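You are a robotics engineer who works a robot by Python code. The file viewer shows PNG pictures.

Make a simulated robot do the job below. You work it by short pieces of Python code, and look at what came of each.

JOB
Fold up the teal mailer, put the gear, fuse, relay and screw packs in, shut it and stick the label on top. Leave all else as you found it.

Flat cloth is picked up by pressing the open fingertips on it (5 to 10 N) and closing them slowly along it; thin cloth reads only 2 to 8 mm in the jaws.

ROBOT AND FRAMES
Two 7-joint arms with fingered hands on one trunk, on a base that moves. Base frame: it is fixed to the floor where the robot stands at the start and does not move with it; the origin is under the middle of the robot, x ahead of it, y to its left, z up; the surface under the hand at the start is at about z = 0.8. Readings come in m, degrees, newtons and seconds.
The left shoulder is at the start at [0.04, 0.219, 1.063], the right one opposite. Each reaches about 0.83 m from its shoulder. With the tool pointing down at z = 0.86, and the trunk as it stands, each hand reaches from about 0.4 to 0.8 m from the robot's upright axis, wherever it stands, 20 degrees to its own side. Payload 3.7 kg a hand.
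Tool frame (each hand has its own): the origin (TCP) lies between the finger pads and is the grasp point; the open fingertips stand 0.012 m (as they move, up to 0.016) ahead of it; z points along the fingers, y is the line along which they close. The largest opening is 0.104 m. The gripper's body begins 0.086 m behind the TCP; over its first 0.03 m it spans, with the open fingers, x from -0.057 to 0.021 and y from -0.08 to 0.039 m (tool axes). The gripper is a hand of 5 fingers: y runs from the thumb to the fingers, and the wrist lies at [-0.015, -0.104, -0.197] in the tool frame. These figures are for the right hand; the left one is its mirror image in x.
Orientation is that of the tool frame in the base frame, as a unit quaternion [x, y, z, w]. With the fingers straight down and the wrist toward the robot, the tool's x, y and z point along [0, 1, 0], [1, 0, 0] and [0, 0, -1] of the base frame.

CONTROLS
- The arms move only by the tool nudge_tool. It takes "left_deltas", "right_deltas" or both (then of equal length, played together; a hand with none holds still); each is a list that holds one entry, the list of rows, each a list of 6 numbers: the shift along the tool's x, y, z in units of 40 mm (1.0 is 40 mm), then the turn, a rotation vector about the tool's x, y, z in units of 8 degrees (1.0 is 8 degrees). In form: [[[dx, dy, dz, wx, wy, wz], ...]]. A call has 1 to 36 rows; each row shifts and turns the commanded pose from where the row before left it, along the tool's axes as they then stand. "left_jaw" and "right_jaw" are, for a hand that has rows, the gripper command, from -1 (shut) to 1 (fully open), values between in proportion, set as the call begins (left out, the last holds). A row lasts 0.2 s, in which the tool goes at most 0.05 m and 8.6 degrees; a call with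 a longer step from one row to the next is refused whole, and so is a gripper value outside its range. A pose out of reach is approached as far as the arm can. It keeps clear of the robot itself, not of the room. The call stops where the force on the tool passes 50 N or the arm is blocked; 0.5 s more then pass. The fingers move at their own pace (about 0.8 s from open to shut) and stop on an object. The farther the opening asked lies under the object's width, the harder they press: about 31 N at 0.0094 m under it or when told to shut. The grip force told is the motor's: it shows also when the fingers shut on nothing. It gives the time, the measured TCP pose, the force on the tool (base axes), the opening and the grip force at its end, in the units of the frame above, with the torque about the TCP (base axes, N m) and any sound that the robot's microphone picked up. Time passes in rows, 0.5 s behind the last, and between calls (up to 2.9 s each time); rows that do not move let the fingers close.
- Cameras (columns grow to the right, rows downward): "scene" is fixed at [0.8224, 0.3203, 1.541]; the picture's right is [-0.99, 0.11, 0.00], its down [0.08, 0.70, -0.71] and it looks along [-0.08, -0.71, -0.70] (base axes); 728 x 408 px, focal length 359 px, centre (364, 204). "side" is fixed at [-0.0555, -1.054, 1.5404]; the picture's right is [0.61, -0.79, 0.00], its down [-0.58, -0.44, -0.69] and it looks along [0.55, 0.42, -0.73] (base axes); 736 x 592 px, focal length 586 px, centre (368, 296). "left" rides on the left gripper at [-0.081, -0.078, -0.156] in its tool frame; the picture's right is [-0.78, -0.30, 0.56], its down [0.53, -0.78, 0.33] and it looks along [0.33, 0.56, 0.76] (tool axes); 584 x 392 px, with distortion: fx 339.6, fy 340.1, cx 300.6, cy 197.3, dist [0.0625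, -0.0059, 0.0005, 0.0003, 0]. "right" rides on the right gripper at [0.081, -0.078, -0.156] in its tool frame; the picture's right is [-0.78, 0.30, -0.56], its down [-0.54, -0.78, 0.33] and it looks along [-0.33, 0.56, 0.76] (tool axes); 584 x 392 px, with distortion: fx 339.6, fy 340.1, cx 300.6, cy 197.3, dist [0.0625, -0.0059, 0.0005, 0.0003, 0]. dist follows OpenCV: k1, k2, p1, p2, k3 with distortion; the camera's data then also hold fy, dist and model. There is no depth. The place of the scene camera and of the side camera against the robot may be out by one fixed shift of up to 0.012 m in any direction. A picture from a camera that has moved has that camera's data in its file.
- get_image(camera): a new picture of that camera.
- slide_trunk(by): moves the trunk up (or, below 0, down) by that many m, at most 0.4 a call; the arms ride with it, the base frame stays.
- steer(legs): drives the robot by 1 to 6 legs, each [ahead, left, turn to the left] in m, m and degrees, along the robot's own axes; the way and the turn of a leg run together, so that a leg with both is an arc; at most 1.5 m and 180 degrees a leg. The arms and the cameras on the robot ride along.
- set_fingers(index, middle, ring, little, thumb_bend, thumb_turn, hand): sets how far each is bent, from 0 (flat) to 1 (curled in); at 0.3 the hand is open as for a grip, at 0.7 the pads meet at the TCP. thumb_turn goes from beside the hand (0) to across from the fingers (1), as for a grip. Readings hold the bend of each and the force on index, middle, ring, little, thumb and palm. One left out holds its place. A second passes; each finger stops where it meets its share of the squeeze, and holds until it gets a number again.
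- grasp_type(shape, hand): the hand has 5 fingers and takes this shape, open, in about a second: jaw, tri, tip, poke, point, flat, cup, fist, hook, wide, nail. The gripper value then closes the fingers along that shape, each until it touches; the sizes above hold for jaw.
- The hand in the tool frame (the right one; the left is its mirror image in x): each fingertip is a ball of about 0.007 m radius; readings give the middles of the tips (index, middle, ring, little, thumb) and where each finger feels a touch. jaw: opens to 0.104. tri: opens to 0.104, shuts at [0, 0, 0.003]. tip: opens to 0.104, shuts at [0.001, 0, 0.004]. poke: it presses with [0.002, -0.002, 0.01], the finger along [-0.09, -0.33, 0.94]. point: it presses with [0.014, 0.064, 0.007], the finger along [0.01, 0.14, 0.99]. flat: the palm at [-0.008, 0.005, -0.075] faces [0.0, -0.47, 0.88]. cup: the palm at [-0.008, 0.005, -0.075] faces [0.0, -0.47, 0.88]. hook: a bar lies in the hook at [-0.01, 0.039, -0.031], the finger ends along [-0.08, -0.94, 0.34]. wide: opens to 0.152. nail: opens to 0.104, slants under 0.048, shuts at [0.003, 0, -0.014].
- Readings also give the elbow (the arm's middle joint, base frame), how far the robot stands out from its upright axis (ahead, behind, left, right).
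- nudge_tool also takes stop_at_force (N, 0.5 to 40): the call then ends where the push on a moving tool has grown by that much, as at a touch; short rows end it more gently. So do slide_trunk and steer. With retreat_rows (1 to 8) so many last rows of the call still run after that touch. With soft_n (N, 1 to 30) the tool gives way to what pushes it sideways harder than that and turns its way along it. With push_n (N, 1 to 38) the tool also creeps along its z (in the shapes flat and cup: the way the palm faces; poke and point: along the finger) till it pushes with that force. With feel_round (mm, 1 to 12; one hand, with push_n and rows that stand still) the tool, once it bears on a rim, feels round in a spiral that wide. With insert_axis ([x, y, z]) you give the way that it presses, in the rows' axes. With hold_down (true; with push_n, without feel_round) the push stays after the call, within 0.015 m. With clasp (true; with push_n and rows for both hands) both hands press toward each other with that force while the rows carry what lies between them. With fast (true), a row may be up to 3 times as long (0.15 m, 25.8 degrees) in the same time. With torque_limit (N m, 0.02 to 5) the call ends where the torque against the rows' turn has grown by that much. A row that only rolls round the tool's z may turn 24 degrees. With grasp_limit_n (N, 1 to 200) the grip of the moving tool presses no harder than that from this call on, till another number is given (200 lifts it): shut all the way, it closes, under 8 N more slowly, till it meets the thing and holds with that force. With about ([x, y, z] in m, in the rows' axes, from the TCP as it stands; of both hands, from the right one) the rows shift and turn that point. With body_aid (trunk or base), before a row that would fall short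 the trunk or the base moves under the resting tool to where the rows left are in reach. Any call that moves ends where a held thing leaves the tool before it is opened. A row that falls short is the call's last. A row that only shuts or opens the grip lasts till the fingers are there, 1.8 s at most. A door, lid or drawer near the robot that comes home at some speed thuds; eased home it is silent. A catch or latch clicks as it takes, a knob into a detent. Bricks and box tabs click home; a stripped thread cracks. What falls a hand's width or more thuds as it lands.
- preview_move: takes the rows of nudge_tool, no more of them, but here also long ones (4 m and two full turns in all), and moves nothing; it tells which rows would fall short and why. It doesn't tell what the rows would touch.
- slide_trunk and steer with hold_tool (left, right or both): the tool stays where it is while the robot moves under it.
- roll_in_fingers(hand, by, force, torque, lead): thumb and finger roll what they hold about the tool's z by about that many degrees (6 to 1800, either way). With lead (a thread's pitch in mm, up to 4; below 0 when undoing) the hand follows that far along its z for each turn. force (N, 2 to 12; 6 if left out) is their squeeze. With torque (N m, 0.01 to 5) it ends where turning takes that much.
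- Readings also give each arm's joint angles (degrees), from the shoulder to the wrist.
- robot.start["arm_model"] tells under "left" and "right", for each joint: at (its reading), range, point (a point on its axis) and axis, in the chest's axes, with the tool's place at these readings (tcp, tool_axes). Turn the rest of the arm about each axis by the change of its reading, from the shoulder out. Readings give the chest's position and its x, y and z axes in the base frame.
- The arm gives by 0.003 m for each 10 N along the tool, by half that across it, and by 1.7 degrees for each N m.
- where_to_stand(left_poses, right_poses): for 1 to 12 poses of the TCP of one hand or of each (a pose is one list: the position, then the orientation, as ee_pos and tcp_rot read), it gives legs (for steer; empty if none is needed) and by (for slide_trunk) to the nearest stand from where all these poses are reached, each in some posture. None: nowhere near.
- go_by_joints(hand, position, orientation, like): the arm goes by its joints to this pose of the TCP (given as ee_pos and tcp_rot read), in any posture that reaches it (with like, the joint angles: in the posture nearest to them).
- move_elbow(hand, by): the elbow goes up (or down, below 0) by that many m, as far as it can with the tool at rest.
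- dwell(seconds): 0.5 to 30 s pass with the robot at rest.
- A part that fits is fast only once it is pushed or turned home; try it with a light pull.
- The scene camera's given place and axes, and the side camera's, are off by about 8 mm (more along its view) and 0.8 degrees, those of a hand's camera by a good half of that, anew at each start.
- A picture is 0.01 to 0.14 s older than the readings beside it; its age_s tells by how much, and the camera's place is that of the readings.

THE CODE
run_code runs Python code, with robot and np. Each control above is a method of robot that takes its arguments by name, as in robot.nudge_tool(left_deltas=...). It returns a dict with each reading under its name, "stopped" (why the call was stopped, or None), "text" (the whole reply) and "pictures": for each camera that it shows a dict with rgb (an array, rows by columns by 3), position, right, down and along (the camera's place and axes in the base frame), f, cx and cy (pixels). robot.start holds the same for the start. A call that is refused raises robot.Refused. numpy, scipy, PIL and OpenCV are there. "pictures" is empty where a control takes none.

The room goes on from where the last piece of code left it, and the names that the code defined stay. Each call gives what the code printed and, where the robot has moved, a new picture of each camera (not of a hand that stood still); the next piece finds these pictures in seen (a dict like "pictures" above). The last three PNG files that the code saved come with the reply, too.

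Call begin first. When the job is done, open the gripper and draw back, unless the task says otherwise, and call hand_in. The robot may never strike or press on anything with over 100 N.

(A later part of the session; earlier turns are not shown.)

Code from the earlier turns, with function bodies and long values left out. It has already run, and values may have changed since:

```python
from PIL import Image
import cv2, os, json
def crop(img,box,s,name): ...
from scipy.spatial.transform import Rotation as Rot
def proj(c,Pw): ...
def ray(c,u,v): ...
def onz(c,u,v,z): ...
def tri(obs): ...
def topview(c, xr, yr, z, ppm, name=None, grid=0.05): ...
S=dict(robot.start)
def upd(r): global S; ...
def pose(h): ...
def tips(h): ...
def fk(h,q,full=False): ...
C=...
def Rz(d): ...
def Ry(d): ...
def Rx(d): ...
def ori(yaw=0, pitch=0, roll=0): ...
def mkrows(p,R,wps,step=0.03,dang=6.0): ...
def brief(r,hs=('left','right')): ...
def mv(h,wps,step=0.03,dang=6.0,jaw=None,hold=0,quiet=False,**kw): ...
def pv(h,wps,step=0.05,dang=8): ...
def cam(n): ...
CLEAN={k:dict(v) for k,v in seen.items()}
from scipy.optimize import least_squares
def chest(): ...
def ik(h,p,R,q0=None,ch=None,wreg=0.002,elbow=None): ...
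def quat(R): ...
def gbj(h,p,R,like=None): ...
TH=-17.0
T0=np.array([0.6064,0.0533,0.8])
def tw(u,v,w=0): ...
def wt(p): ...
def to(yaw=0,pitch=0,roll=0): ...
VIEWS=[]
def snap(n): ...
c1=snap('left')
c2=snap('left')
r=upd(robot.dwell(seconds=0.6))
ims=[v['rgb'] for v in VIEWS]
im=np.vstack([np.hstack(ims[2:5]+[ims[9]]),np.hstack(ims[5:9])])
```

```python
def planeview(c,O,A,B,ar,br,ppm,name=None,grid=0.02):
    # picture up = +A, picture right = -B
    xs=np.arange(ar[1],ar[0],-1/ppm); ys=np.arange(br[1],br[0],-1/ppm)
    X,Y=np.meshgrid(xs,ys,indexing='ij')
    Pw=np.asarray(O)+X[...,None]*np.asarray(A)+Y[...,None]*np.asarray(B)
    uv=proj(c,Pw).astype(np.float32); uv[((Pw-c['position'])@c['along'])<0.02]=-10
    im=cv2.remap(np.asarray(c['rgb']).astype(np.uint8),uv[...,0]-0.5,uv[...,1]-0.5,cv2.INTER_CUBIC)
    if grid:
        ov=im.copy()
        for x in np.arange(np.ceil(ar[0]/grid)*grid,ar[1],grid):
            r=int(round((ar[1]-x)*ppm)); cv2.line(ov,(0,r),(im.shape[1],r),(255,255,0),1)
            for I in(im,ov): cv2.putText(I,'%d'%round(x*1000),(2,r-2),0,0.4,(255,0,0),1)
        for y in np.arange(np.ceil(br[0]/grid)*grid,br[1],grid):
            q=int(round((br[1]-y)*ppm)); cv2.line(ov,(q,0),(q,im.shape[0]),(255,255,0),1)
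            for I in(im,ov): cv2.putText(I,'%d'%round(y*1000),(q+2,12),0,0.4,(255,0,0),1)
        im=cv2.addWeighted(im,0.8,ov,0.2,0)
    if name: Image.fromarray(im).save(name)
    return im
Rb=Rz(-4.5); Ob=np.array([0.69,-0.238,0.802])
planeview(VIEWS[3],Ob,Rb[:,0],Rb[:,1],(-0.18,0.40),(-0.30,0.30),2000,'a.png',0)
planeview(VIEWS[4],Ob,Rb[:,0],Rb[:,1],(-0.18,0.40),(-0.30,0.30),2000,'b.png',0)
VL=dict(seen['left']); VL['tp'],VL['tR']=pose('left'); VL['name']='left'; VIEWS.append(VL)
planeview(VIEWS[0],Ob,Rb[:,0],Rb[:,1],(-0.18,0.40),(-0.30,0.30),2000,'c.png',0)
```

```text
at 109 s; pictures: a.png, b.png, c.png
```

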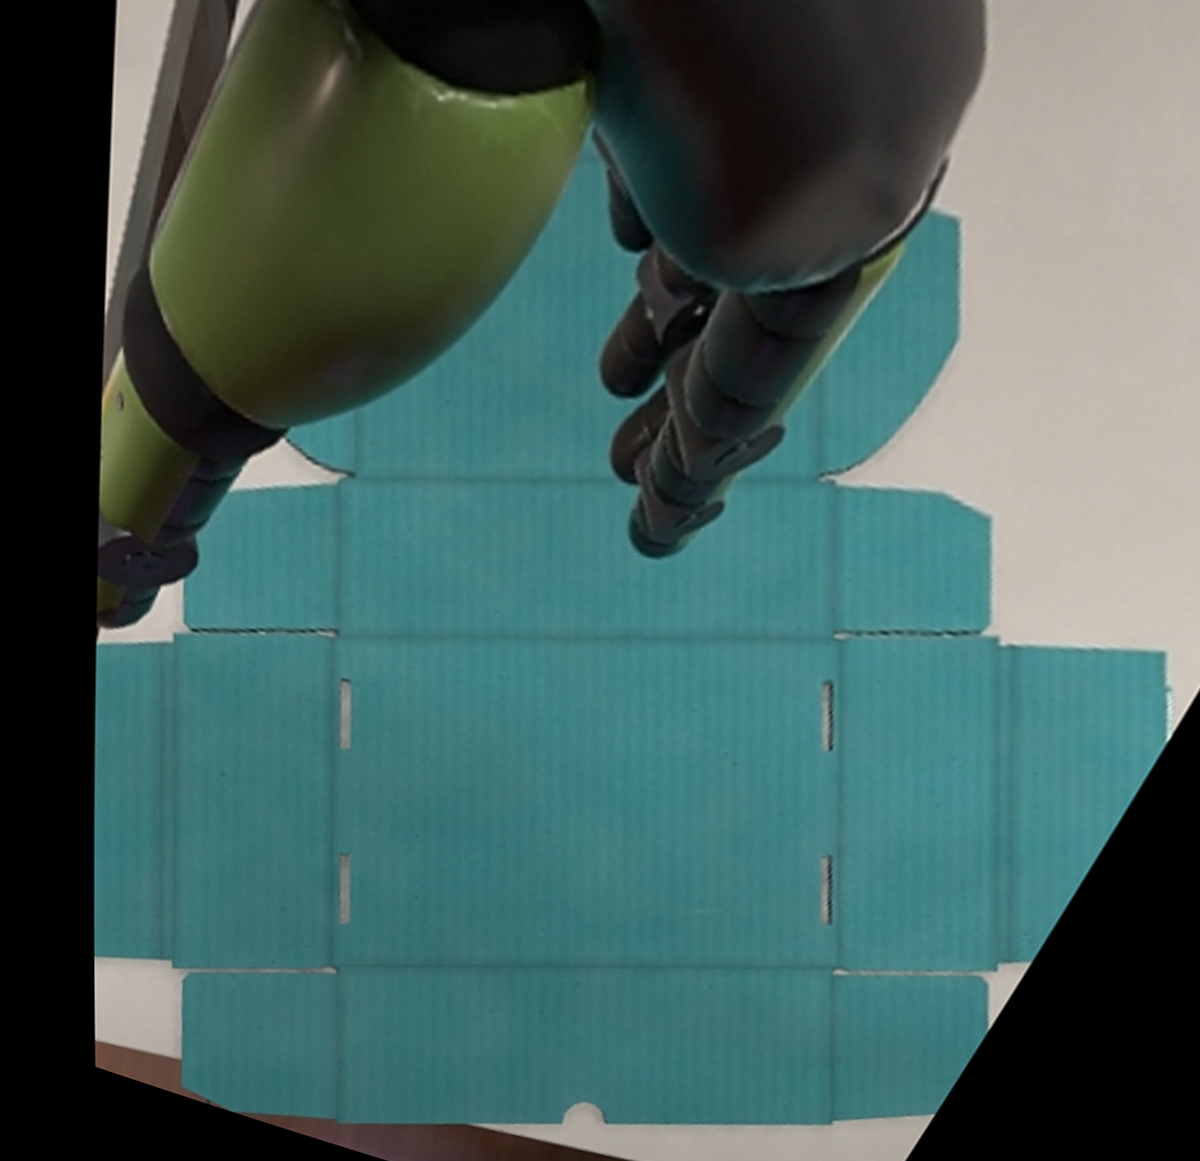

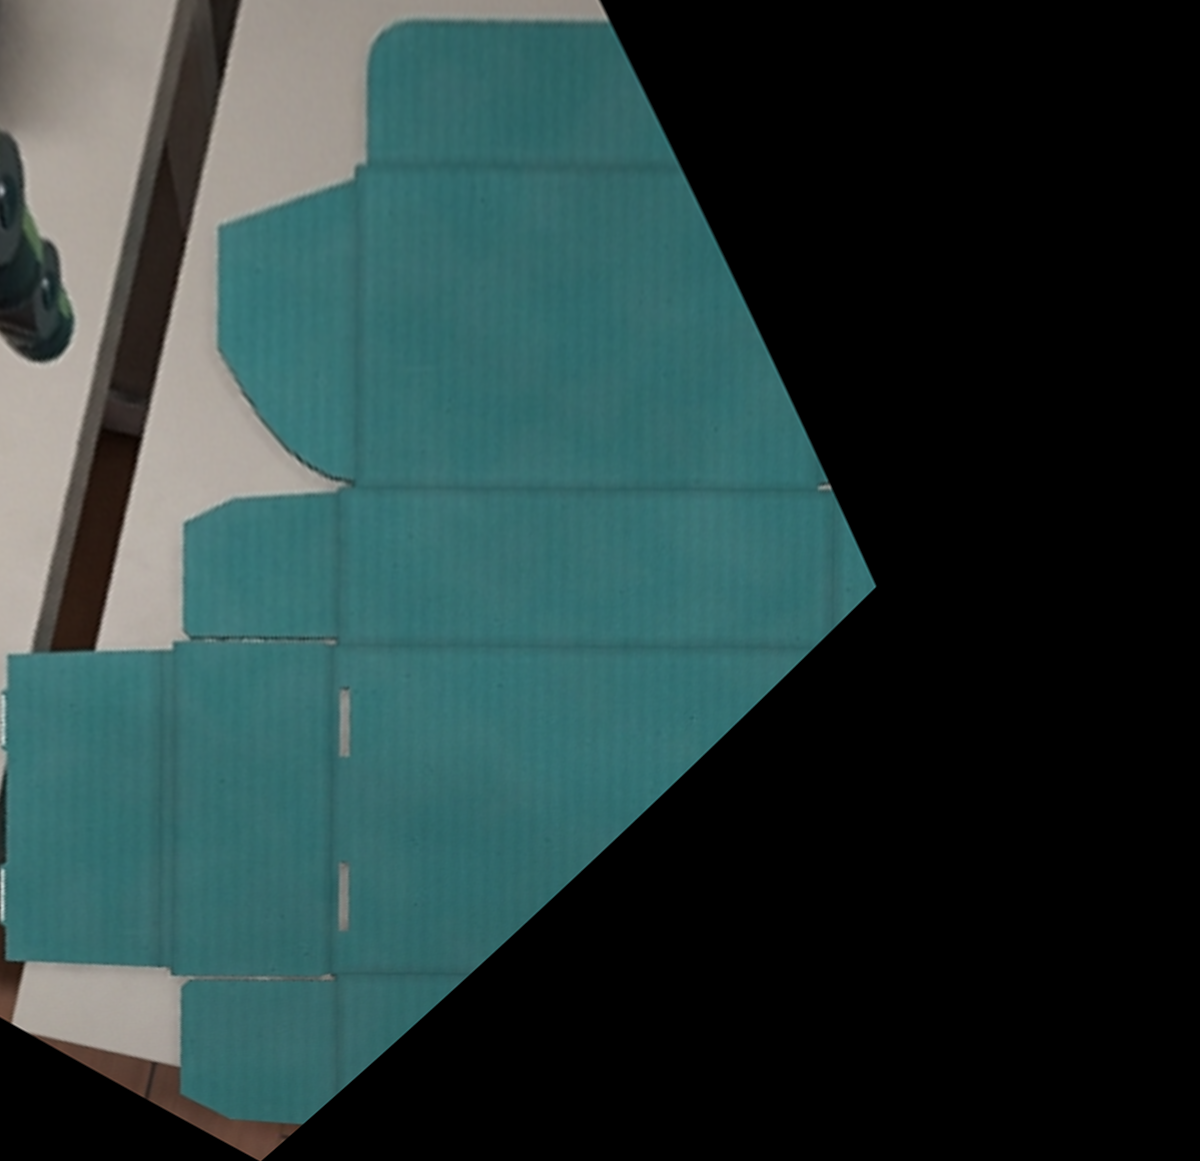

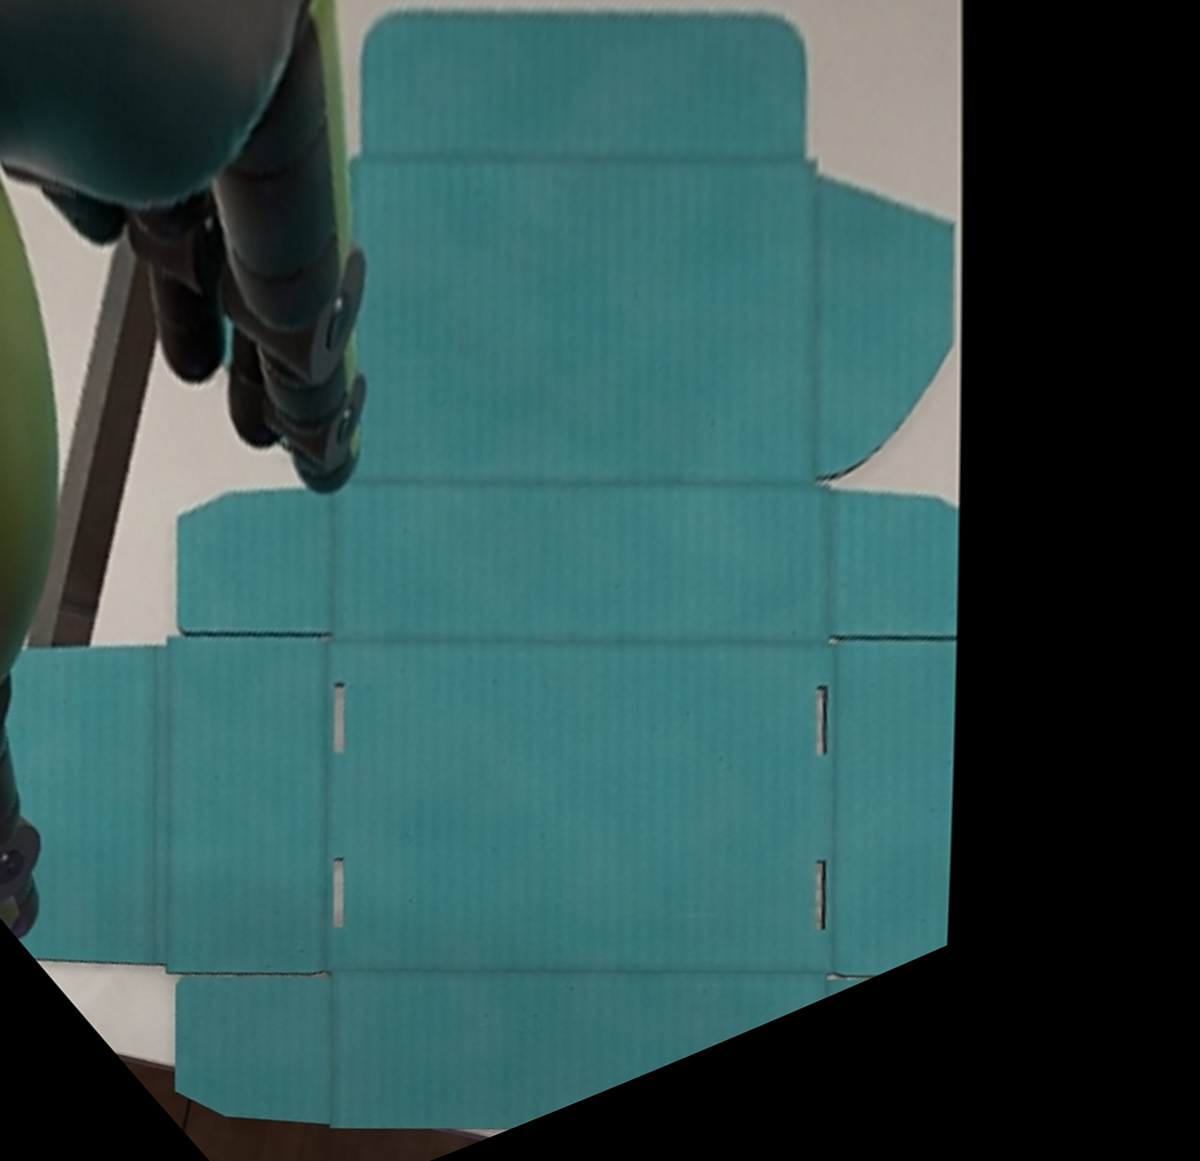

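```python
A_,B_=0.082,0.1255
HF,HB,HS,SP,HI,LL,LT=0.0785,0.079,0.0805,0.006,0.077,0.1605,0.0735
WF=0.1238; WL=0.116; WT=0.111
def arc(cx,cy,r,a0,a1,n=5): return [(cx+r*np.cos(t),cy+r*np.sin(t)) for t in np.radians(np.linspace(a0,a1,n))]
# panels in flat coords (u,v); hinge: point, outward direction
PAN={}
def addp(n,par,hp,out,poly): PAN[n]=dict(par=par,hp=np.array([*hp,0.]),out=np.array([*out,0.]),poly=np.array([[a,b,0.] for a,b in poly]))
addp('base',None,(0,0),(1,0),[(A_,B_),(A_,-B_),(-A_,-B_),(-A_,B_)])
addp('F','base',(-A_,0),(-1,0),[(-A_,WF),(-A_,-WF),(-A_-HF,-WF)]+arc(-A_-HF,0,0.011,-90,90,5)+[(-A_-HF,WF)])
addp('B','base',(A_,0),(1,0),[(A_,WF),(A_,-WF),(A_+HB,-WF),(A_+HB,WF)])
U1=A_+HB;U2=U1+LL
addp('lid','B',(U1,0),(1,0),[(U1,WL),(U1,-WL),(U2,-WL),(U2,WL)])
addp('tuck','lid',(U2,0),(1,0),[(U2,WT),(U2,-WT)]+arc(U2+LT-.02,-WT+.0215,.02,-90,0)+arc(U2+LT-.02,WT-.0215,.02,0,90))
for s,n in((1,'L'),(-1,'R')):
    ear=[(0.003,0),(0.003,0.0745),(0.006,0.0775),(0.061,0.0775),(0.073,0.053),(0.077,0)]
    addp('eF'+n,'F',(0,s*WF),(0,s),[(-A_-a,s*(WF+b)) for a,b in ear])
    addp('eB'+n,'B',(0,s*WF),(0,s),[(A_+a,s*(WF+b)) for a,b in ear])
    addp('S'+n,'base',(0,s*B_),(0,s),[(A_+.001,s*B_),(A_+.001,s*(B_+HS)),(-A_-.001,s*(B_+HS)),(-A_-.001,s*B_)])
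    v1=B_+HS;v2=v1+SP
    addp('sp'+n,'S'+n,(0,s*v1),(0,s),[(.079,s*v1),(.079,s*v2),(-.079,s*v2),(-.079,s*v1)])
    addp('I'+n,'sp'+n,(0,s*v2),(0,s),[(.079,s*v2),(.0765,s*(v2+HI)),(-.0765,s*(v2+HI)),(-.079,s*v2)])
    addp('f'+n,'lid',(0,s*WL),(0,s),[(U1+a,s*(WL+b)) for a,b in [(0.002,0),(0.005,0.011),(0.013,0.025),(0.027,0.039),(0.046,0.054),(0.069,0.069),(0.131,0.069),(0.154,0)]])
BOX=dict(x=0.69,y=-0.232,yaw=-4.6,z=0.801,rx=0.,ry=0.)
for n in PAN:
    if n!='base': BOX[n]=0.
def boxR(b): return Rz(b['yaw'])@Ry(b['ry'])@Rx(b['rx'])
def bw(u,v,w=0,b=None):
    b=BOX if b is None else b
    return np.array([b['x'],b['y'],0.8])+Rz(b['yaw'])@np.array([u,v,w])
def wb(p,b=None):
    b=BOX if b is None else b
    return (np.asarray(p)-np.array([b['x'],b['y'],0.8]))@Rz(b['yaw'])
def bo(yaw=0,pitch=0,roll=0): return ori(BOX['yaw']+yaw,pitch,roll)
def frames(b):
    F={'base':(boxR(b),np.array([b['x'],b['y'],b['z']]))}
    for n,p in PAN.items():
        if n=='base': continue
        R,t=F[p['par']]; ax=np.cross(p['out'],[0,0,1.])
        ang=b[n]
        Ri=Rot.from_rotvec(ax*np.radians(ang)).as_matrix()
        F[n]=(R@Ri,t+R@(p['hp']-Ri@p['hp']))
    return F
def polys(b):
    F=frames(b); return {n:PAN[n]['poly']@F[n][0].T+F[n][1] for n in PAN}
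CAL={n:np.zeros(6) for n in['left','right','scene','side']}
def fix(c,name,x=None):
    x=CAL[name] if x is None else x
    M=np.stack([c['right'],c['down'],c['along']],1); U,_,Vt=np.linalg.svd(M); M=U@Vt
    M2=M@Rot.from_rotvec(x[3:]).as_matrix(); d=dict(c); d['position']=c['position']+M@x[:3]
    d['right'],d['down'],d['along']=M2.T; d['name']=name; return d
def teal(img):
    f=np.asarray(img).astype(np.float32); return ((f[...,1]+f[...,2])/2-f[...,0])/(f.sum(-1)/3+20)
# outline samples of flat blank
from matplotlib.path import Path as MP
def outline():
    pts=[];nr=[]
    paths=[MP(p['poly'][:,:2]) for p in PAN.values()]
    for n,p in PAN.items():
        q=p['poly'][:,:2]
        for i in range(len(q)):
            a,b=q[i],q[(i+1)%len(q)]; L=np.linalg.norm(b-a)
            if L<0.02: continue
            d=(b-a)/L; nn=np.array([d[1],-d[0]])
            for t in np.arange(0.005,L-0.004,0.005):
                m=a+d*t; n2=nn if not MP(q).contains_point(m+nn*0.0005) else -nn
                if any(pp.contains_point(m+n2*k) for pp in paths for k in(0.001,0.004,0.008)): continue
                if n[0]=='I' and abs(d[0])>0.9 and 0.025<abs(m[0])<0.062: continue
                pts.append([*m,0]);nr.append([*n2,0])
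    return np.array(pts),np.array(nr)
OP,ON=outline(); print(len(OP))
from scipy.ndimage import map_coordinates
CV=[dict(v) for v in VIEWS]+[dict(CLEAN['scene'],name='scene'),dict(CLEAN['side'],name='side')]
def measure(c,b,rng_):
    R=Rz(b['yaw']);t=np.array([b['x'],b['y'],0.8015])
    Pw=OP@R.T+t; uv=proj(c,Pw); 
    tg=np.cross(ON,[0,0,1.])@R.T
    e=proj(c,Pw+tg*0.001)-uv; e/=np.linalg.norm(e,axis=1)[:,None]; nn=np.stack([e[:,1],-e[:,0]],1)
    sg=np.sign(((proj(c,Pw+ON@R.T*0.001)-uv)*nn).sum(1)); nn*=sg[:,None]
    img=np.asarray(c['rgb']).astype(np.float32); T=teal(img); Rr=img[...,0]; H,W=T.shape
    s=np.arange(-rng_,rng_+.01,0.25); out=[]
    for i in range(len(OP)):
        if (Pw[i]-c['position'])@c['along']<0.05: continue
        q=uv[i]+s[:,None]*nn[i]
        if q.min()<2 or q[:,0].max()>W-2 or q[:,1].max()>H-2: continue
        tt=map_coordinates(T,[q[:,1]-.5,q[:,0]-.5],order=1); rr=map_coordinates(Rr,[q[:,1]-.5,q[:,0]-.5],order=1)
        if tt[0]<0.3 or tt[-1]>0.05 or rr[-1]<rr[0]+50: continue
        th=(rr[0]+rr[-1])/2; k=np.argmax(rr>th); 
        if k==0: continue
        ss=s[k-1]+0.25*(th-rr[k-1])/(rr[k]-rr[k-1]); out.append((i,*(uv[i]+ss*nn[i]),*nn[i]))
    return np.array(out)
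names=['left','right','scene','side']
x=np.zeros(27); x[:3]=BOX['x'],BOX['y'],BOX['yaw']
for rg in(12,8,5,4):
    b=dict(BOX,x=x[0],y=x[1],yaw=x[2])
    M=[measure(fix(c,c['name'],x[3+6*names.index(c['name']):][:6]),b,rg) for c in CV]
    def res(x):
        o=[]
        for c,m in zip(CV,M):
            if len(m)==0: continue
            cc=fix(c,c['name'],x[3+6*names.index(c['name']):][:6])
            Pw=OP[m[:,0].astype(int)]@Rz(x[2]).T+[x[0],x[1],0.8015]
            o.append(((proj(cc,Pw)-m[:,1:3])*m[:,3:5]).sum(1))
        pr=x[3:].reshape(4,6)/np.array([[.004]*3+[.007]*3]*2+[[.012]*3+[.014]*3]*2)
        return np.concatenate(o+[pr.ravel()*3])
    s=least_squares(res,x,loss='soft_l1',f_scale=0.7,x_scale=[.001,.001,.1]+[.001]*24); x=s.x
    print(rg,[len(m) for m in M],np.std(s.fun),x[:3])
print(x[3:].reshape(4,6))
```

```text
Traceback (most recent call last):
  File "code12", line 55, in <module>
    from matplotlib.path import Path as MP
ModuleNotFoundError: No module named 'matplotlib'
at 109 s; pictures: none, as the robot has not moved
```

```python
class MP:
    def __init__(s,q): s.q=(np.asarray(q)*1000).astype(np.float32)
    def contains_point(s,m): return cv2.pointPolygonTest(s.q,(float(m[0]*1000),float(m[1]*1000)),False)>0
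def outline():
    pts=[];nr=[]
    paths=[MP(p['poly'][:,:2]) for p in PAN.values()]
    for n,p in PAN.items():
        q=p['poly'][:,:2]
        for i in range(len(q)):
            a,b=q[i],q[(i+1)%len(q)]; L=np.linalg.norm(b-a)
            if L<0.02: continue
            d=(b-a)/L; nn=np.array([d[1],-d[0]])
            for t in np.arange(0.005,L-0.004,0.005):
                m=a+d*t; n2=nn if not MP(q).contains_point(m+nn*0.0005) else -nn
                if any(pp.contains_point(m+n2*k) for pp in paths for k in(0.001,0.004,0.008)): continue
                if n[0]=='I' and abs(d[0])>0.9 and 0.025<abs(m[0])<0.062: continue
                pts.append([*m,0]);nr.append([*n2,0])
    return np.array(pts),np.array(nr)
OP,ON=outline(); print(len(OP))
from scipy.ndimage import map_coordinates
CV=[dict(v) for v in VIEWS]+[dict(CLEAN['scene'],name='scene'),dict(CLEAN['side'],name='side')]
def measure(c,b,rng_):
    R=Rz(b['yaw']);t=np.array([b['x'],b['y'],0.8015])
    Pw=OP@R.T+t; uv=proj(c,Pw); 
    tg=np.cross(ON,[0,0,1.])@R.T
    e=proj(c,Pw+tg*0.001)-uv; e/=np.linalg.norm(e,axis=1)[:,None]; nn=np.stack([e[:,1],-e[:,0]],1)
    sg=np.sign(((proj(c,Pw+ON@R.T*0.001)-uv)*nn).sum(1)); nn*=sg[:,None]
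    img=np.asarray(c['rgb']).astype(np.float32); T=teal(img); Rr=img[...,0]; H,W=T.shape
    s=np.arange(-rng_,rng_+.01,0.25); out=[]
    for i in range(len(OP)):
        if (Pw[i]-c['position'])@c['along']<0.05: continue
        q=uv[i]+s[:,None]*nn[i]
        if q.min()<2 or q[:,0].max()>W-2 or q[:,1].max()>H-2: continue
        tt=map_coordinates(T,[q[:,1]-.5,q[:,0]-.5],order=1); rr=map_coordinates(Rr,[q[:,1]-.5,q[:,0]-.5],order=1)
        if tt[0]<0.3 or tt[-1]>0.05 or rr[-1]<rr[0]+50: continue
        th=(rr[0]+rr[-1])/2; k=np.argmax(rr>th); 
        if k==0: continue
        ss=s[k-1]+0.25*(th-rr[k-1])/(rr[k]-rr[k-1]); out.append((i,*(uv[i]+ss*nn[i]),*nn[i]))
    return np.array(out)
names=['left','right','scene','side']
x=np.zeros(27); x[:3]=BOX['x'],BOX['y'],BOX['yaw']
for rg in(12,8,5,4):
    b=dict(BOX,x=x[0],y=x[1],yaw=x[2])
    M=[measure(fix(c,c['name'],x[3+6*names.index(c['name']):][:6]),b,rg) for c in CV]
    def res(x):
        o=[]
        for c,m in zip(CV,M):
            if len(m)==0: continue
            cc=fix(c,c['name'],x[3+6*names.index(c['name']):][:6])
            Pw=OP[m[:,0].astype(int)]@Rz(x[2]).T+[x[0],x[1],0.8015]
            o.append(((proj(cc,Pw)-m[:,1:3])*m[:,3:5]).sum(1))
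        pr=x[3:].reshape(4,6)/np.array([[.004]*3+[.007]*3]*2+[[.012]*3+[.014]*3]*2)
        return np.concatenate(o+[pr.ravel()*3])
    s=least_squares(res,x,loss='soft_l1',f_scale=0.7,x_scale=[.001,.001,.1]+[.001]*24); x=s.x
    print(rg,[len(m) for m in M],np.std(s.fun),x[:3])
print(x[3:].reshape(4,6))
```

```text
337
12 [105, 121, 96, 107, 110, 139, 94, 114, 107, 125, 126, 258, 223] 1.1629188592486477 [ 0.6859 -0.2325 -5.0505]
8 [113, 133, 106, 115, 120, 141, 100, 119, 114, 125, 129, 287, 238] 0.9084671026586838 [ 0.6858 -0.2325 -5.073 ]
5 [125, 140, 108, 124, 118, 143, 105, 125, 120, 129, 129, 288, 266] 0.6862270411656984 [ 0.6857 -0.2325 -5.0807]
4 [128, 143, 109, 128, 117, 144, 107, 127, 121, 130, 129, 288, 276] 0.6258097846268903 [ 0.6857 -0.2325 -5.0819]
[[ 0.0017 -0.0019  0.0018  0.0049  0.0035  0.0039]
 [ 0.     -0.0042  0.0006 -0.0155 -0.0002  0.0052]
 [ 0.0029 -0.0019 -0.0129 -0.0028  0.0051  0.0074]
 [-0.005   0.0038 -0.0062  0.0053 -0.      0.0005]]
at 109 s; pictures: none, as the robot has not moved
```

```python
for i,n in enumerate(names): CAL[n]=x[3+6*i:][:6].copy()
BOX.update(x=x[0],y=x[1],yaw=x[2])
def cams(ns=('scene','side','left','right')):
    global C
    C={n:fix(cam(n),n) for n in ns}; return C
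def visible(c,Pw,PL,skip=None):
    o=c['position']; vis=np.ones(len(Pw),bool); D=Pw-o
    for n,q in PL.items():
        if n==skip: continue
        nn=np.cross(q[1]-q[0],q[2]-q[1]); nn/=np.linalg.norm(nn)
        den=D@nn; den[np.abs(den)<1e-9]=1e-9; t=((q[0]-o)@nn)/den
        L=np.linalg.norm(D,axis=1)
        cand=np.where((t>0)&((1-t)*L>0.003)&vis)[0]
        if len(cand)==0: continue
        X=o+t[cand,None]*D[cand]; e1=(q[1]-q[0]);e1/=np.linalg.norm(e1);e2=np.cross(nn,e1)
        q2=np.stack([(q-q[0])@e1,(q-q[0])@e2],1); X2=np.stack([(X-q[0])@e1,(X-q[0])@e2],1)
        a=q2[None];b=np.roll(q2,-1,0)[None];px=X2[:,None,0];py=X2[:,None,1]
        cr=((a[...,1]>py)!=(b[...,1]>py))&(px<(b[...,0]-a[...,0])*(py-a[...,1])/(b[...,1]-a[...,1]+1e-12)+a[...,0])
        vis[cand[cr.sum(1)%2==1]]=False
    return vis
def samples(q,ds=0.004):
    pts=[];tg=[]
    for i in range(len(q)):
        a,b=q[i],q[(i+1)%len(q)];L=np.linalg.norm(b-a)
        if L<1e-5: continue
        k=max(1,int(L/ds)); t=(np.arange(k)+.5)/k; pts.append(a+t[:,None]*(b-a)); tg.append(np.tile((b-a)/L,(k,1)))
    return np.vstack(pts),np.vstack(tg)
def tile(c,b=None,size=520,ov=True,ctr=None,rad=0.24):
    b=BOX if b is None else b; img=np.asarray(c['rgb']).astype(np.uint8);H,W=img.shape[:2]
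    if c['name'] in('scene','side') or ctr is not None:
        ctr=bw(0.03,0,0.06,b) if ctr is None else ctr
        m=proj(c,ctr); h=rad*c['f']/((ctr-c['position'])@c['along']); s=size/(2*h); x0,y0=m[0]-h,m[1]-h; w=size
    else: s=size/H; x0=y0=0; w=int(W*s)
    M=np.array([[s,0,-x0*s+(s-1)/2],[0,s,-y0*s+(s-1)/2]]); im=cv2.warpAffine(img,M,(w,size),flags=cv2.INTER_CUBIC)
    TILE[c['name']]=(s,x0,y0)
    if ov:
        PL=polys(b)
        for n,q in PL.items():
            pts,_=samples(q,0.006); ok=visible(c,pts,PL,n)&((pts-c['position'])@c['along']>0.02)
            for u in (proj(c,pts[ok])-[x0,y0])*s:
                if abs(u).max()<5000: cv2.circle(im,(int(u[0]),int(u[1])),1,(255,60,60),-1)
    return im
TILE={}
def show(ns=('scene','side'),name='v.png',new=True,**k):
    if new: cams()
    Image.fromarray(np.hstack([tile(C[n],**k) for n in ns])).save(name)
def escore(b,pn,ns):
    PL=polys(b); tot=0
    for n in ns:
        c=C[n]
        if 'g' not in c:
            f=np.log(np.asarray(c['rgb']).astype(np.float32)+12); f=cv2.GaussianBlur(f,(0,0),0.8)
            c['g']=(cv2.Sobel(f,cv2.CV_32F,1,0)/8,cv2.Sobel(f,cv2.CV_32F,0,1)/8); c['T']=cv2.GaussianBlur(teal(c['rgb']),(0,0),0.7)
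        H,W=c['T'].shape
        for p in pn:
            pts,tg=samples(PL[p]); ok=visible(c,pts,PL,p)&((pts-c['position'])@c['along']>0.04)
            pts=pts[ok];tg=tg[ok]
            if len(pts)==0: continue
            uv=proj(c,pts); e=proj(c,pts+tg*0.004)-uv; ln=np.linalg.norm(e,axis=1)+1e-9; nn=np.stack([e[:,1],-e[:,0]],1)/ln[:,None]
            ok=(uv[:,0]>3)&(uv[:,0]<W-3)&(uv[:,1]>3)&(uv[:,1]<H-3); uv=uv[ok];nn=nn[ok];ln=ln[ok]
            if len(uv)==0: continue
            co=[uv[:,1]-.5,uv[:,0]-.5]
            g=np.zeros(len(uv));gt=np.zeros(len(uv))
            for ch in range(3):
                gx=map_coordinates(c['g'][0][...,ch],co,order=1);gy=map_coordinates(c['g'][1][...,ch],co,order=1)
                g+=np.abs(gx*nn[:,0]+gy*nn[:,1]); gt+=np.abs(gx*nn[:,1]-gy*nn[:,0])
            t1=map_coordinates(c['T'],[co[0]+2*nn[:,1],co[1]+2*nn[:,0]],order=1);t2=map_coordinates(c['T'],[co[0]-2*nn[:,1],co[1]-2*nn[:,0]],order=1)
            g=np.clip(g-1.5*gt,0,None)
            tot+=(np.tanh(g/0.15)*(np.maximum(t1,t2)>0.22)*np.minimum(1,ln/1.0)).sum()
    return tot
def fita(key,lo,hi,pn=None,ns=('scene','side','left','right'),st=1.5):
    pn=[key] if pn is None else pn
    a=np.arange(lo,hi+1e-9,st); s=np.array([escore(dict(BOX,**{key:v}),pn,ns) for v in a]); k=s.argmax()
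    a2=a[k]+np.linspace(-st,st,7); s2=np.array([escore(dict(BOX,**{key:v}),pn,ns) for v in a2]); BOX[key]=float(a2[s2.argmax()])
    print('  fit',key,'%.4g'%BOX[key],'score %.0f median %.0f'%(s2.max(),np.median(s)))
def fitpose(pn,ns=('scene','side','left','right'),d=0.006,da=2):
    for it in range(2):
        for key,r_,st in(('x',d,0.001),('y',d,0.001),('yaw',da,0.33)):
            a=BOX[key]+np.arange(-r_,r_+1e-9,st); s=[escore(dict(BOX,**{key:v}),pn,ns) for v in a]; BOX[key]=float(a[np.argmax(s)])
        d=0.002;da=0.66
    print('  pose %.4f %.4f %.2f score %.0f'%(BOX['x'],BOX['y'],BOX['yaw'],max(s)))
_brief=brief
def brief(r,hs=('left','right')):
    if r.get('stopped'): print('  STOPPED:',r['stopped'][:150])
    for ln in r['text'].split('\n'):
        key=ln.split(':')[0]
        if key not in robot.start and not key.endswith('mean force') and not ln.startswith('at ') and 'joints allow' not in ln and not ln.startswith('stopped in'): print('  >>',ln)
    for h in hs:
        print('  ',h[0].upper(),'box mm',np.round(wb(r[h+'_ee_pos'])*1000,1),'F',np.round(np.array(r.get(h+'_mean force',r[h+'_wrist_force']))@Rz(BOX['yaw']),1),'w',r[h+'_width'],'ff',r[h+'_finger forces'],'q',np.round(r[h+'_joint angles']).astype(int))
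mv('right',[(bw(-0.0,-0.06,0.12),bo(70)),(bw(0.0,-0.06,0.03),bo(70))],jaw=0.3)
mv('right',[(bw(0.0,-0.06,0.005),bo(70))],step=0.003,stop_at_force=3)
r=upd(robot.nudge_tool(right_deltas=[[[0]*6]*10],push_n=12,hold_down=True)); brief(r)
show()
```

```text
R box mm [ -0.3 -59.6  26.2] F [-0.6  0.3  0.3] w 0.0675 ff [0.0, 0.0, 0.0, 0.0, 0.0, 0.0] q [ 73   2 -75  29 103 -64 -67]
   err mm [-0.2  0.4 -3.8] deg 0.2
  STOPPED: stopped in row 7 (right hand): the force on the tool changed by as much as was asked; the commanded pose now lies on the row's line, as far along as t
  >> right_touch: [-, [-0.0082, 0.0401, 0.0123], -, -, -]
   R box mm [  3.  -58.8  15.1] F [-1.   0.3  1.9] w 0.0675 ff [0.1, 1.4, 0.0, 0.0, 0.0, 0.0] q [ 72  -2 -73  21 104 -64 -72]
   err mm [ 3.1  0.9 10.1] deg 0.1
  >> right_still pressing with: 12
  >> right_touch: [-, [-0.0077, 0.0408, 0.0124], -, -, [0.0035, -0.0466, 0.0118]]
   L box mm [-82.1 296.3 270.6] F [0.  0.1 0. ] w 0.0001 ff [0.1, 0.1, 0.1, 0.0, 0.0, 0.1] q [ 87  77 -66 113  84 -75  21]
   R box mm [  3.4 -58.4  15.1] F [-0.8 -0.6 10.9] w 0.0682 ff [0.1, 6.0, 0.1, 0.1, 8.4, 0.1] q [ 72  -3 -73  19 104 -64 -74]
at 117 s; pictures: scene, right, side, v.png
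```

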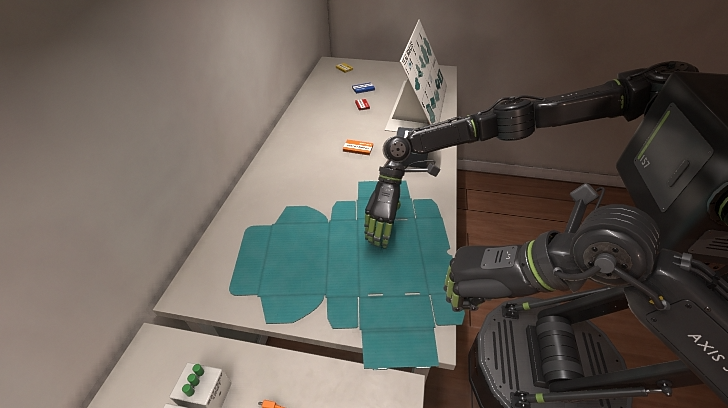

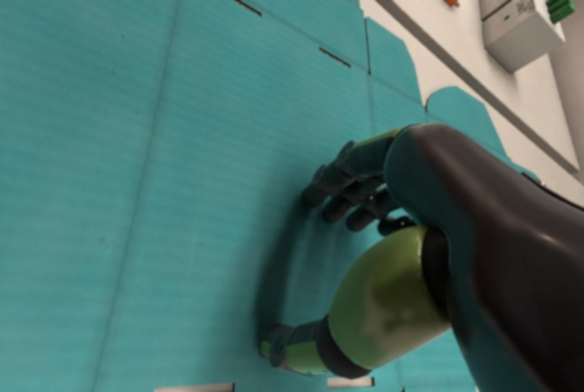

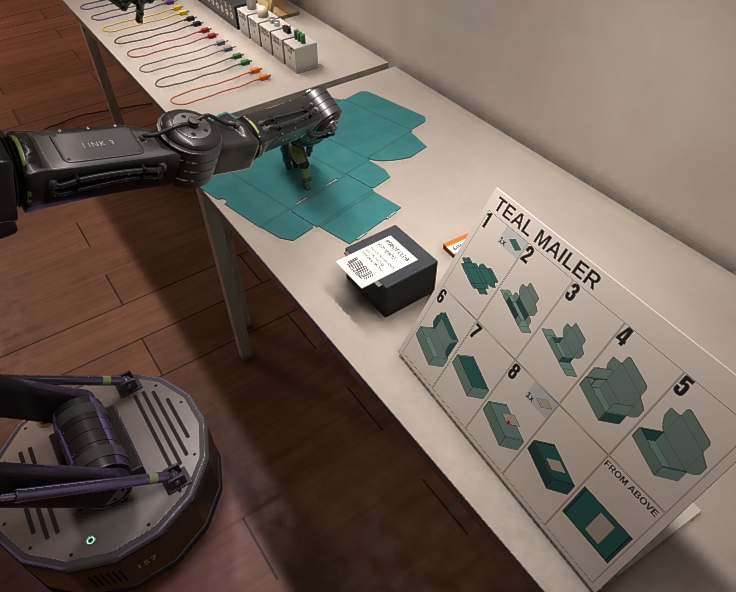

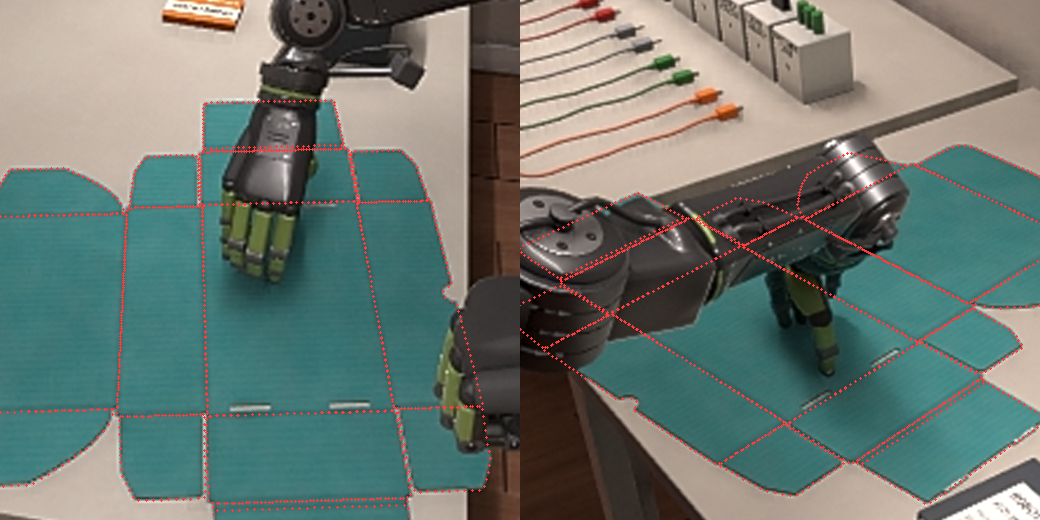

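```python
cs=fix(CLEAN['scene'],'scene')
print([np.round(wb(onz(cs,*uv,0.8)),4) for uv in [(455.8,365),(456.1,340),(456.5,240),(456.8,190)]])
planeview(fix(VIEWS[3],'left'),bw(0,0,0),Rz(BOX['yaw'])[:,0],Rz(BOX['yaw'])[:,1],(-0.20,-0.05),(-0.05,0.30),2500,'a.png',0.02)
upd(robot.grasp_type(shape='jaw',hand='left'))
THB=np.array([0,-0.059,0.002])
def at(pt,R,off): return (np.asarray(pt)-R@np.asarray(off),R)
w1=[at(bw(-0.22,0.16,0.10),bo(0,35),THB),at(bw(-0.20,0.115,-0.018),bo(0,60),THB)]
pv('left',w1)
```

```text
[array([-0.1112,  0.2858,  0.    ]), array([-0.1231,  0.2335,  0.    ]), array([-0.1835, -0.0424,  0.    ]), array([-0.2273, -0.2409, -0.    ])]
left hand would fall short: row 4, 5, 6, 7, 8, 9, 10 (row 4: joint 4 at its end (1 is at the shoulder); short by 0.028 m and 6.0 degrees; another posture of the arm reaches the last pose; with body_aid the robot looks for a place from which the rows are in reach)
left fingertips at the last pose, as now bent (base frame): [[0.556, -0.112, 0.882], [0.556, -0.096, 0.879], [0.555, -0.08, 0.878], [0.54, -0.061, 0.886], [0.498, -0.102, 0.783]]
at 118 s; pictures: scene, left, side, a.png
```

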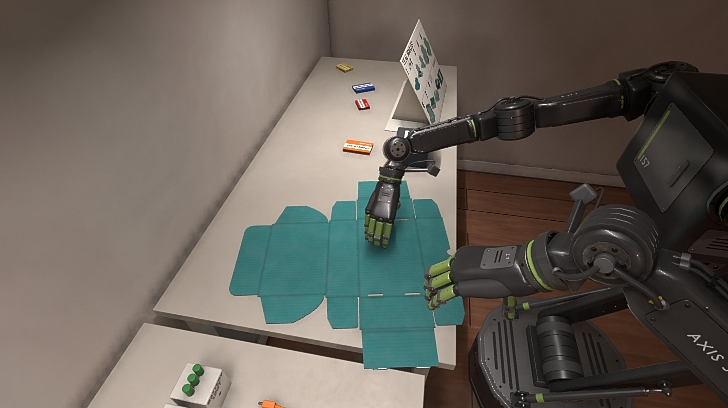

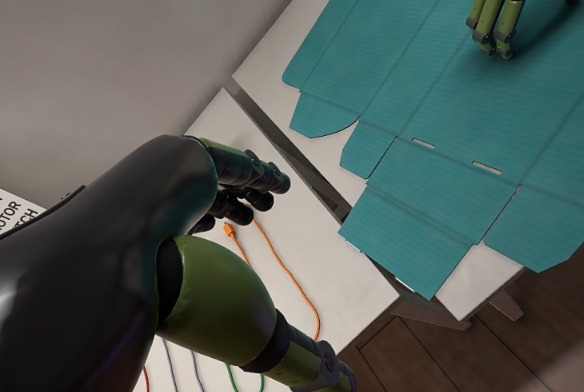

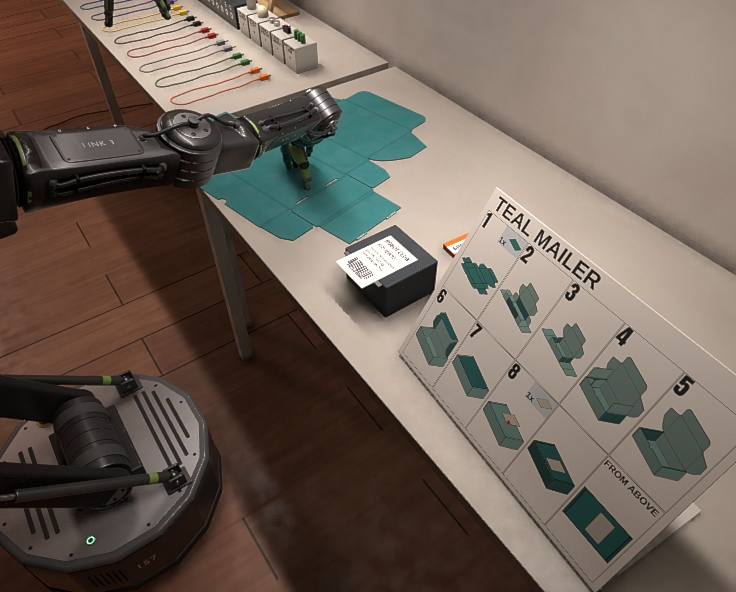

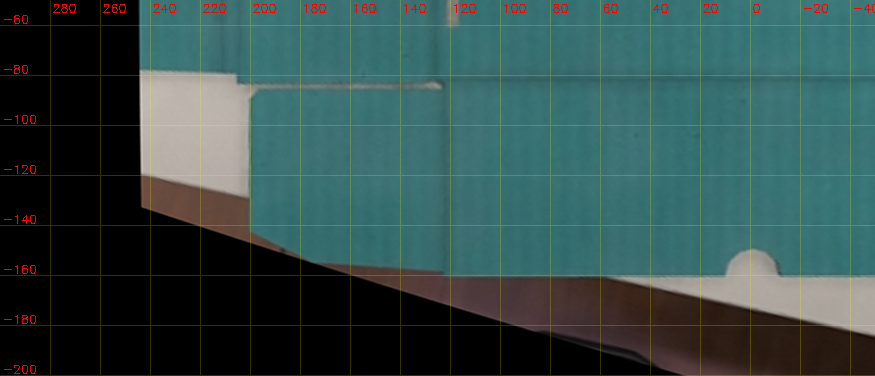

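```python
# refine table frame from calibrated scene
pa=onz(cs,455.8,365,0.8); pb=onz(cs,456.8,190,0.8); d=pa-pb; TH=float(np.degrees(np.arctan2(d[1],d[0]))-90); T0=pa.copy(); print(TH,T0,wt(bw(0,0,0)))
def carry(h,tgt_xy,tgt_yaw,n=20,**kw):
    p,R=pose(h); b0=dict(BOX); pl=wb(p); Rl=Rz(b0['yaw']).T@R; wps=[]
    for t in np.linspace(0,1,n+1)[1:]:
        b=dict(b0,x=b0['x']+t*(tgt_xy[0]-b0['x']),y=b0['y']+t*(tgt_xy[1]-b0['y']),yaw=b0['yaw']+t*(tgt_yaw-b0['yaw']))
        wps.append((bw(*pl,b=b),Rz(b['yaw'])@Rl))
    r=mv(h,wps,hold=2,**kw)
    if not r['stopped']: BOX.update(x=b['x'],y=b['y'],yaw=b['yaw'])
    return r
carry('right',tw(0.105,-0.27)[:2],TH,push_n=6)
cams(); fitpose(list(PAN),d=0.02,da=5); print(wt(bw(0,0,0)))
show(new=False,rad=0.33)
```

```text
-17.51008148743601 [0.6003 0.062  0.8   ] [ 0.1701 -0.2552  0.    ]
  >> right_touch: [[0.0098, 0.0438, 0.0119], [-0.0064, 0.0416, 0.0125], -, -, -]
   R box mm [-77.7 -59.8  15. ] F [2.3 0.1 5.8] w 0.0659 ff [0.8, 4.4, 0.0, 0.1, 0.0, 0.0] q [ 67  24 -81  75  85 -49 -26]
   err mm [-1.6 -0.9  0.2] deg 0.4
  pose 0.6362 -0.2241 -18.22 score 483
[ 0.1203 -0.262   0.    ]
at 123 s; pictures: scene, right, left, side, v.png
```

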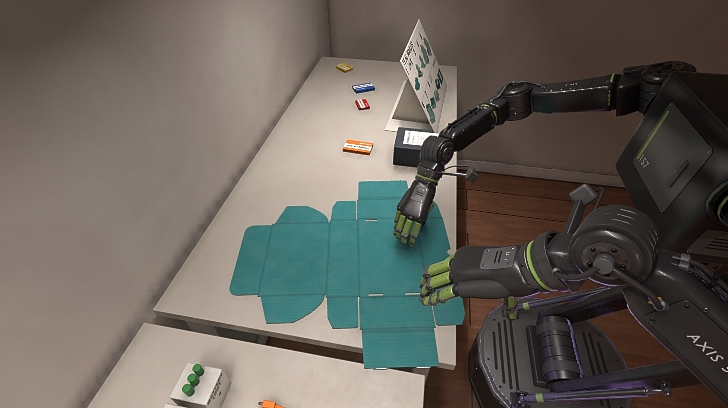

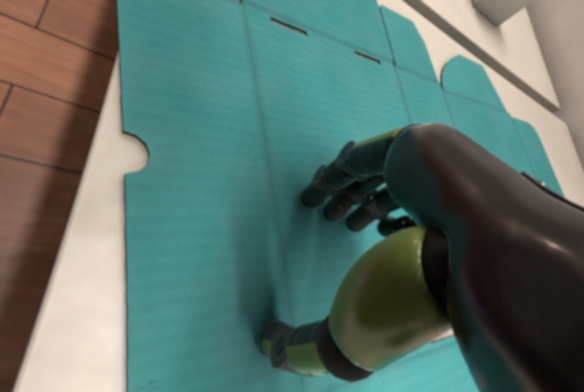

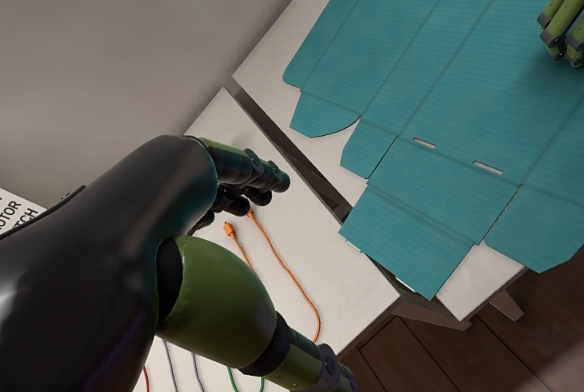

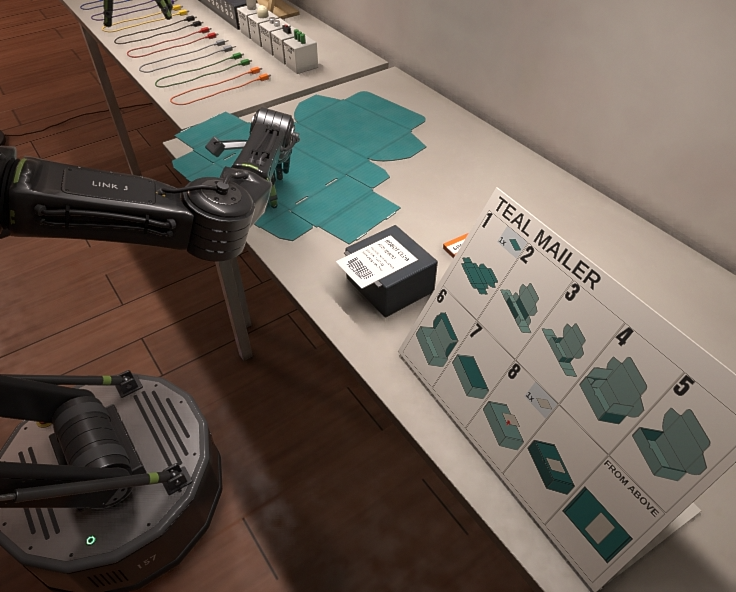

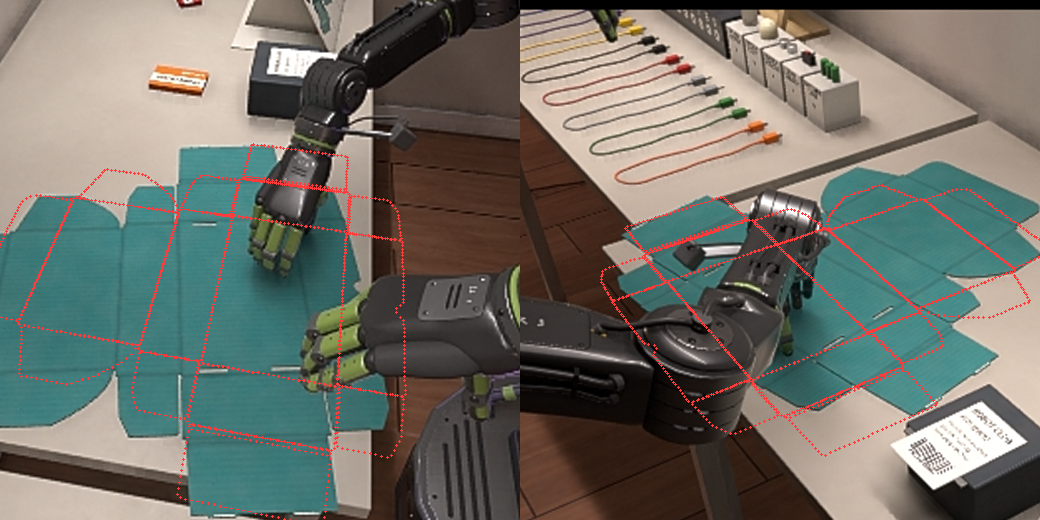

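```python
BOX.update(x=0.6857,y=-0.2325,yaw=-5.08); fitpose(list(PAN))
def hold(h,p,R,n=12,jaw=None,pre=None):
    mv(h,(pre or [])+[(np.array(p)+[0,0,0.012],R)],jaw=jaw,quiet=True)
    r=mv(h,[(np.array(p)+[0,0,-0.01],R)],step=0.003,stop_at_force=3,quiet=True)
    r=upd(robot.nudge_tool(**{h+'_deltas':[[[0]*6]*8]},push_n=n,hold_down=True)); brief(r,(h,))
def up(h,d=0.02,**k):
    p,R=pose(h); return mv(h,[(p+[0,0,d],R)],quiet=True,**k)
up('right'); hold('right',bw(-0.005,-0.045,0.015),bo(55))
w1=[at(bw(-0.13,0.22,0.10),bo(-15,25),THB),at(bw(-0.185,0.14,0.03),bo(-20,50),THB),at(bw(-0.185,0.118,-0.022),bo(-20,60),THB),at(bw(-0.160,0.116,-0.022),bo(-20,60),THB)]
pv('left',w1)
```

```text
pose 0.6837 -0.2325 -5.10 score 2070
  STOPPED: stopped in row 7 (right hand): the force on the tool changed by as much as was asked; the commanded pose now lies on the row's line, as far along as t
  >> right_touch: [-, [-0.007, 0.0399, 0.0117], -, -, -]
   R box mm [ -4.1 -44.4  15.6] F [-1.  -0.2  0.9] w 0.0689 ff [0.0, 0.6, 0.0, 0.0, 0.1, 0.0] q [ 69   9 -76  48  90 -52 -38]
   err mm [ 1.   0.5 10.6] deg 0.1
  >> right_still pressing with: 12
  >> right_touch: [-, [-0.0079, 0.0403, 0.0117], -, -, [0.0042, -0.0472, 0.0109]]
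   R box mm [ -3.5 -46.   14. ] F [-1.1 -0.8 10.6] w 0.0673 ff [0.1, 7.3, 0.1, 0.0, 4.6, 0.0] q [ 69   8 -76  47  90 -52 -39]
every row is in reach
left fingertips at the last pose, as now bent (base frame): [[0.586, -0.135, 0.88], [0.594, -0.12, 0.88], [0.599, -0.104, 0.883], [0.588, -0.083, 0.888], [0.534, -0.105, 0.779]]
at 129 s; pictures: scene, right, side
```

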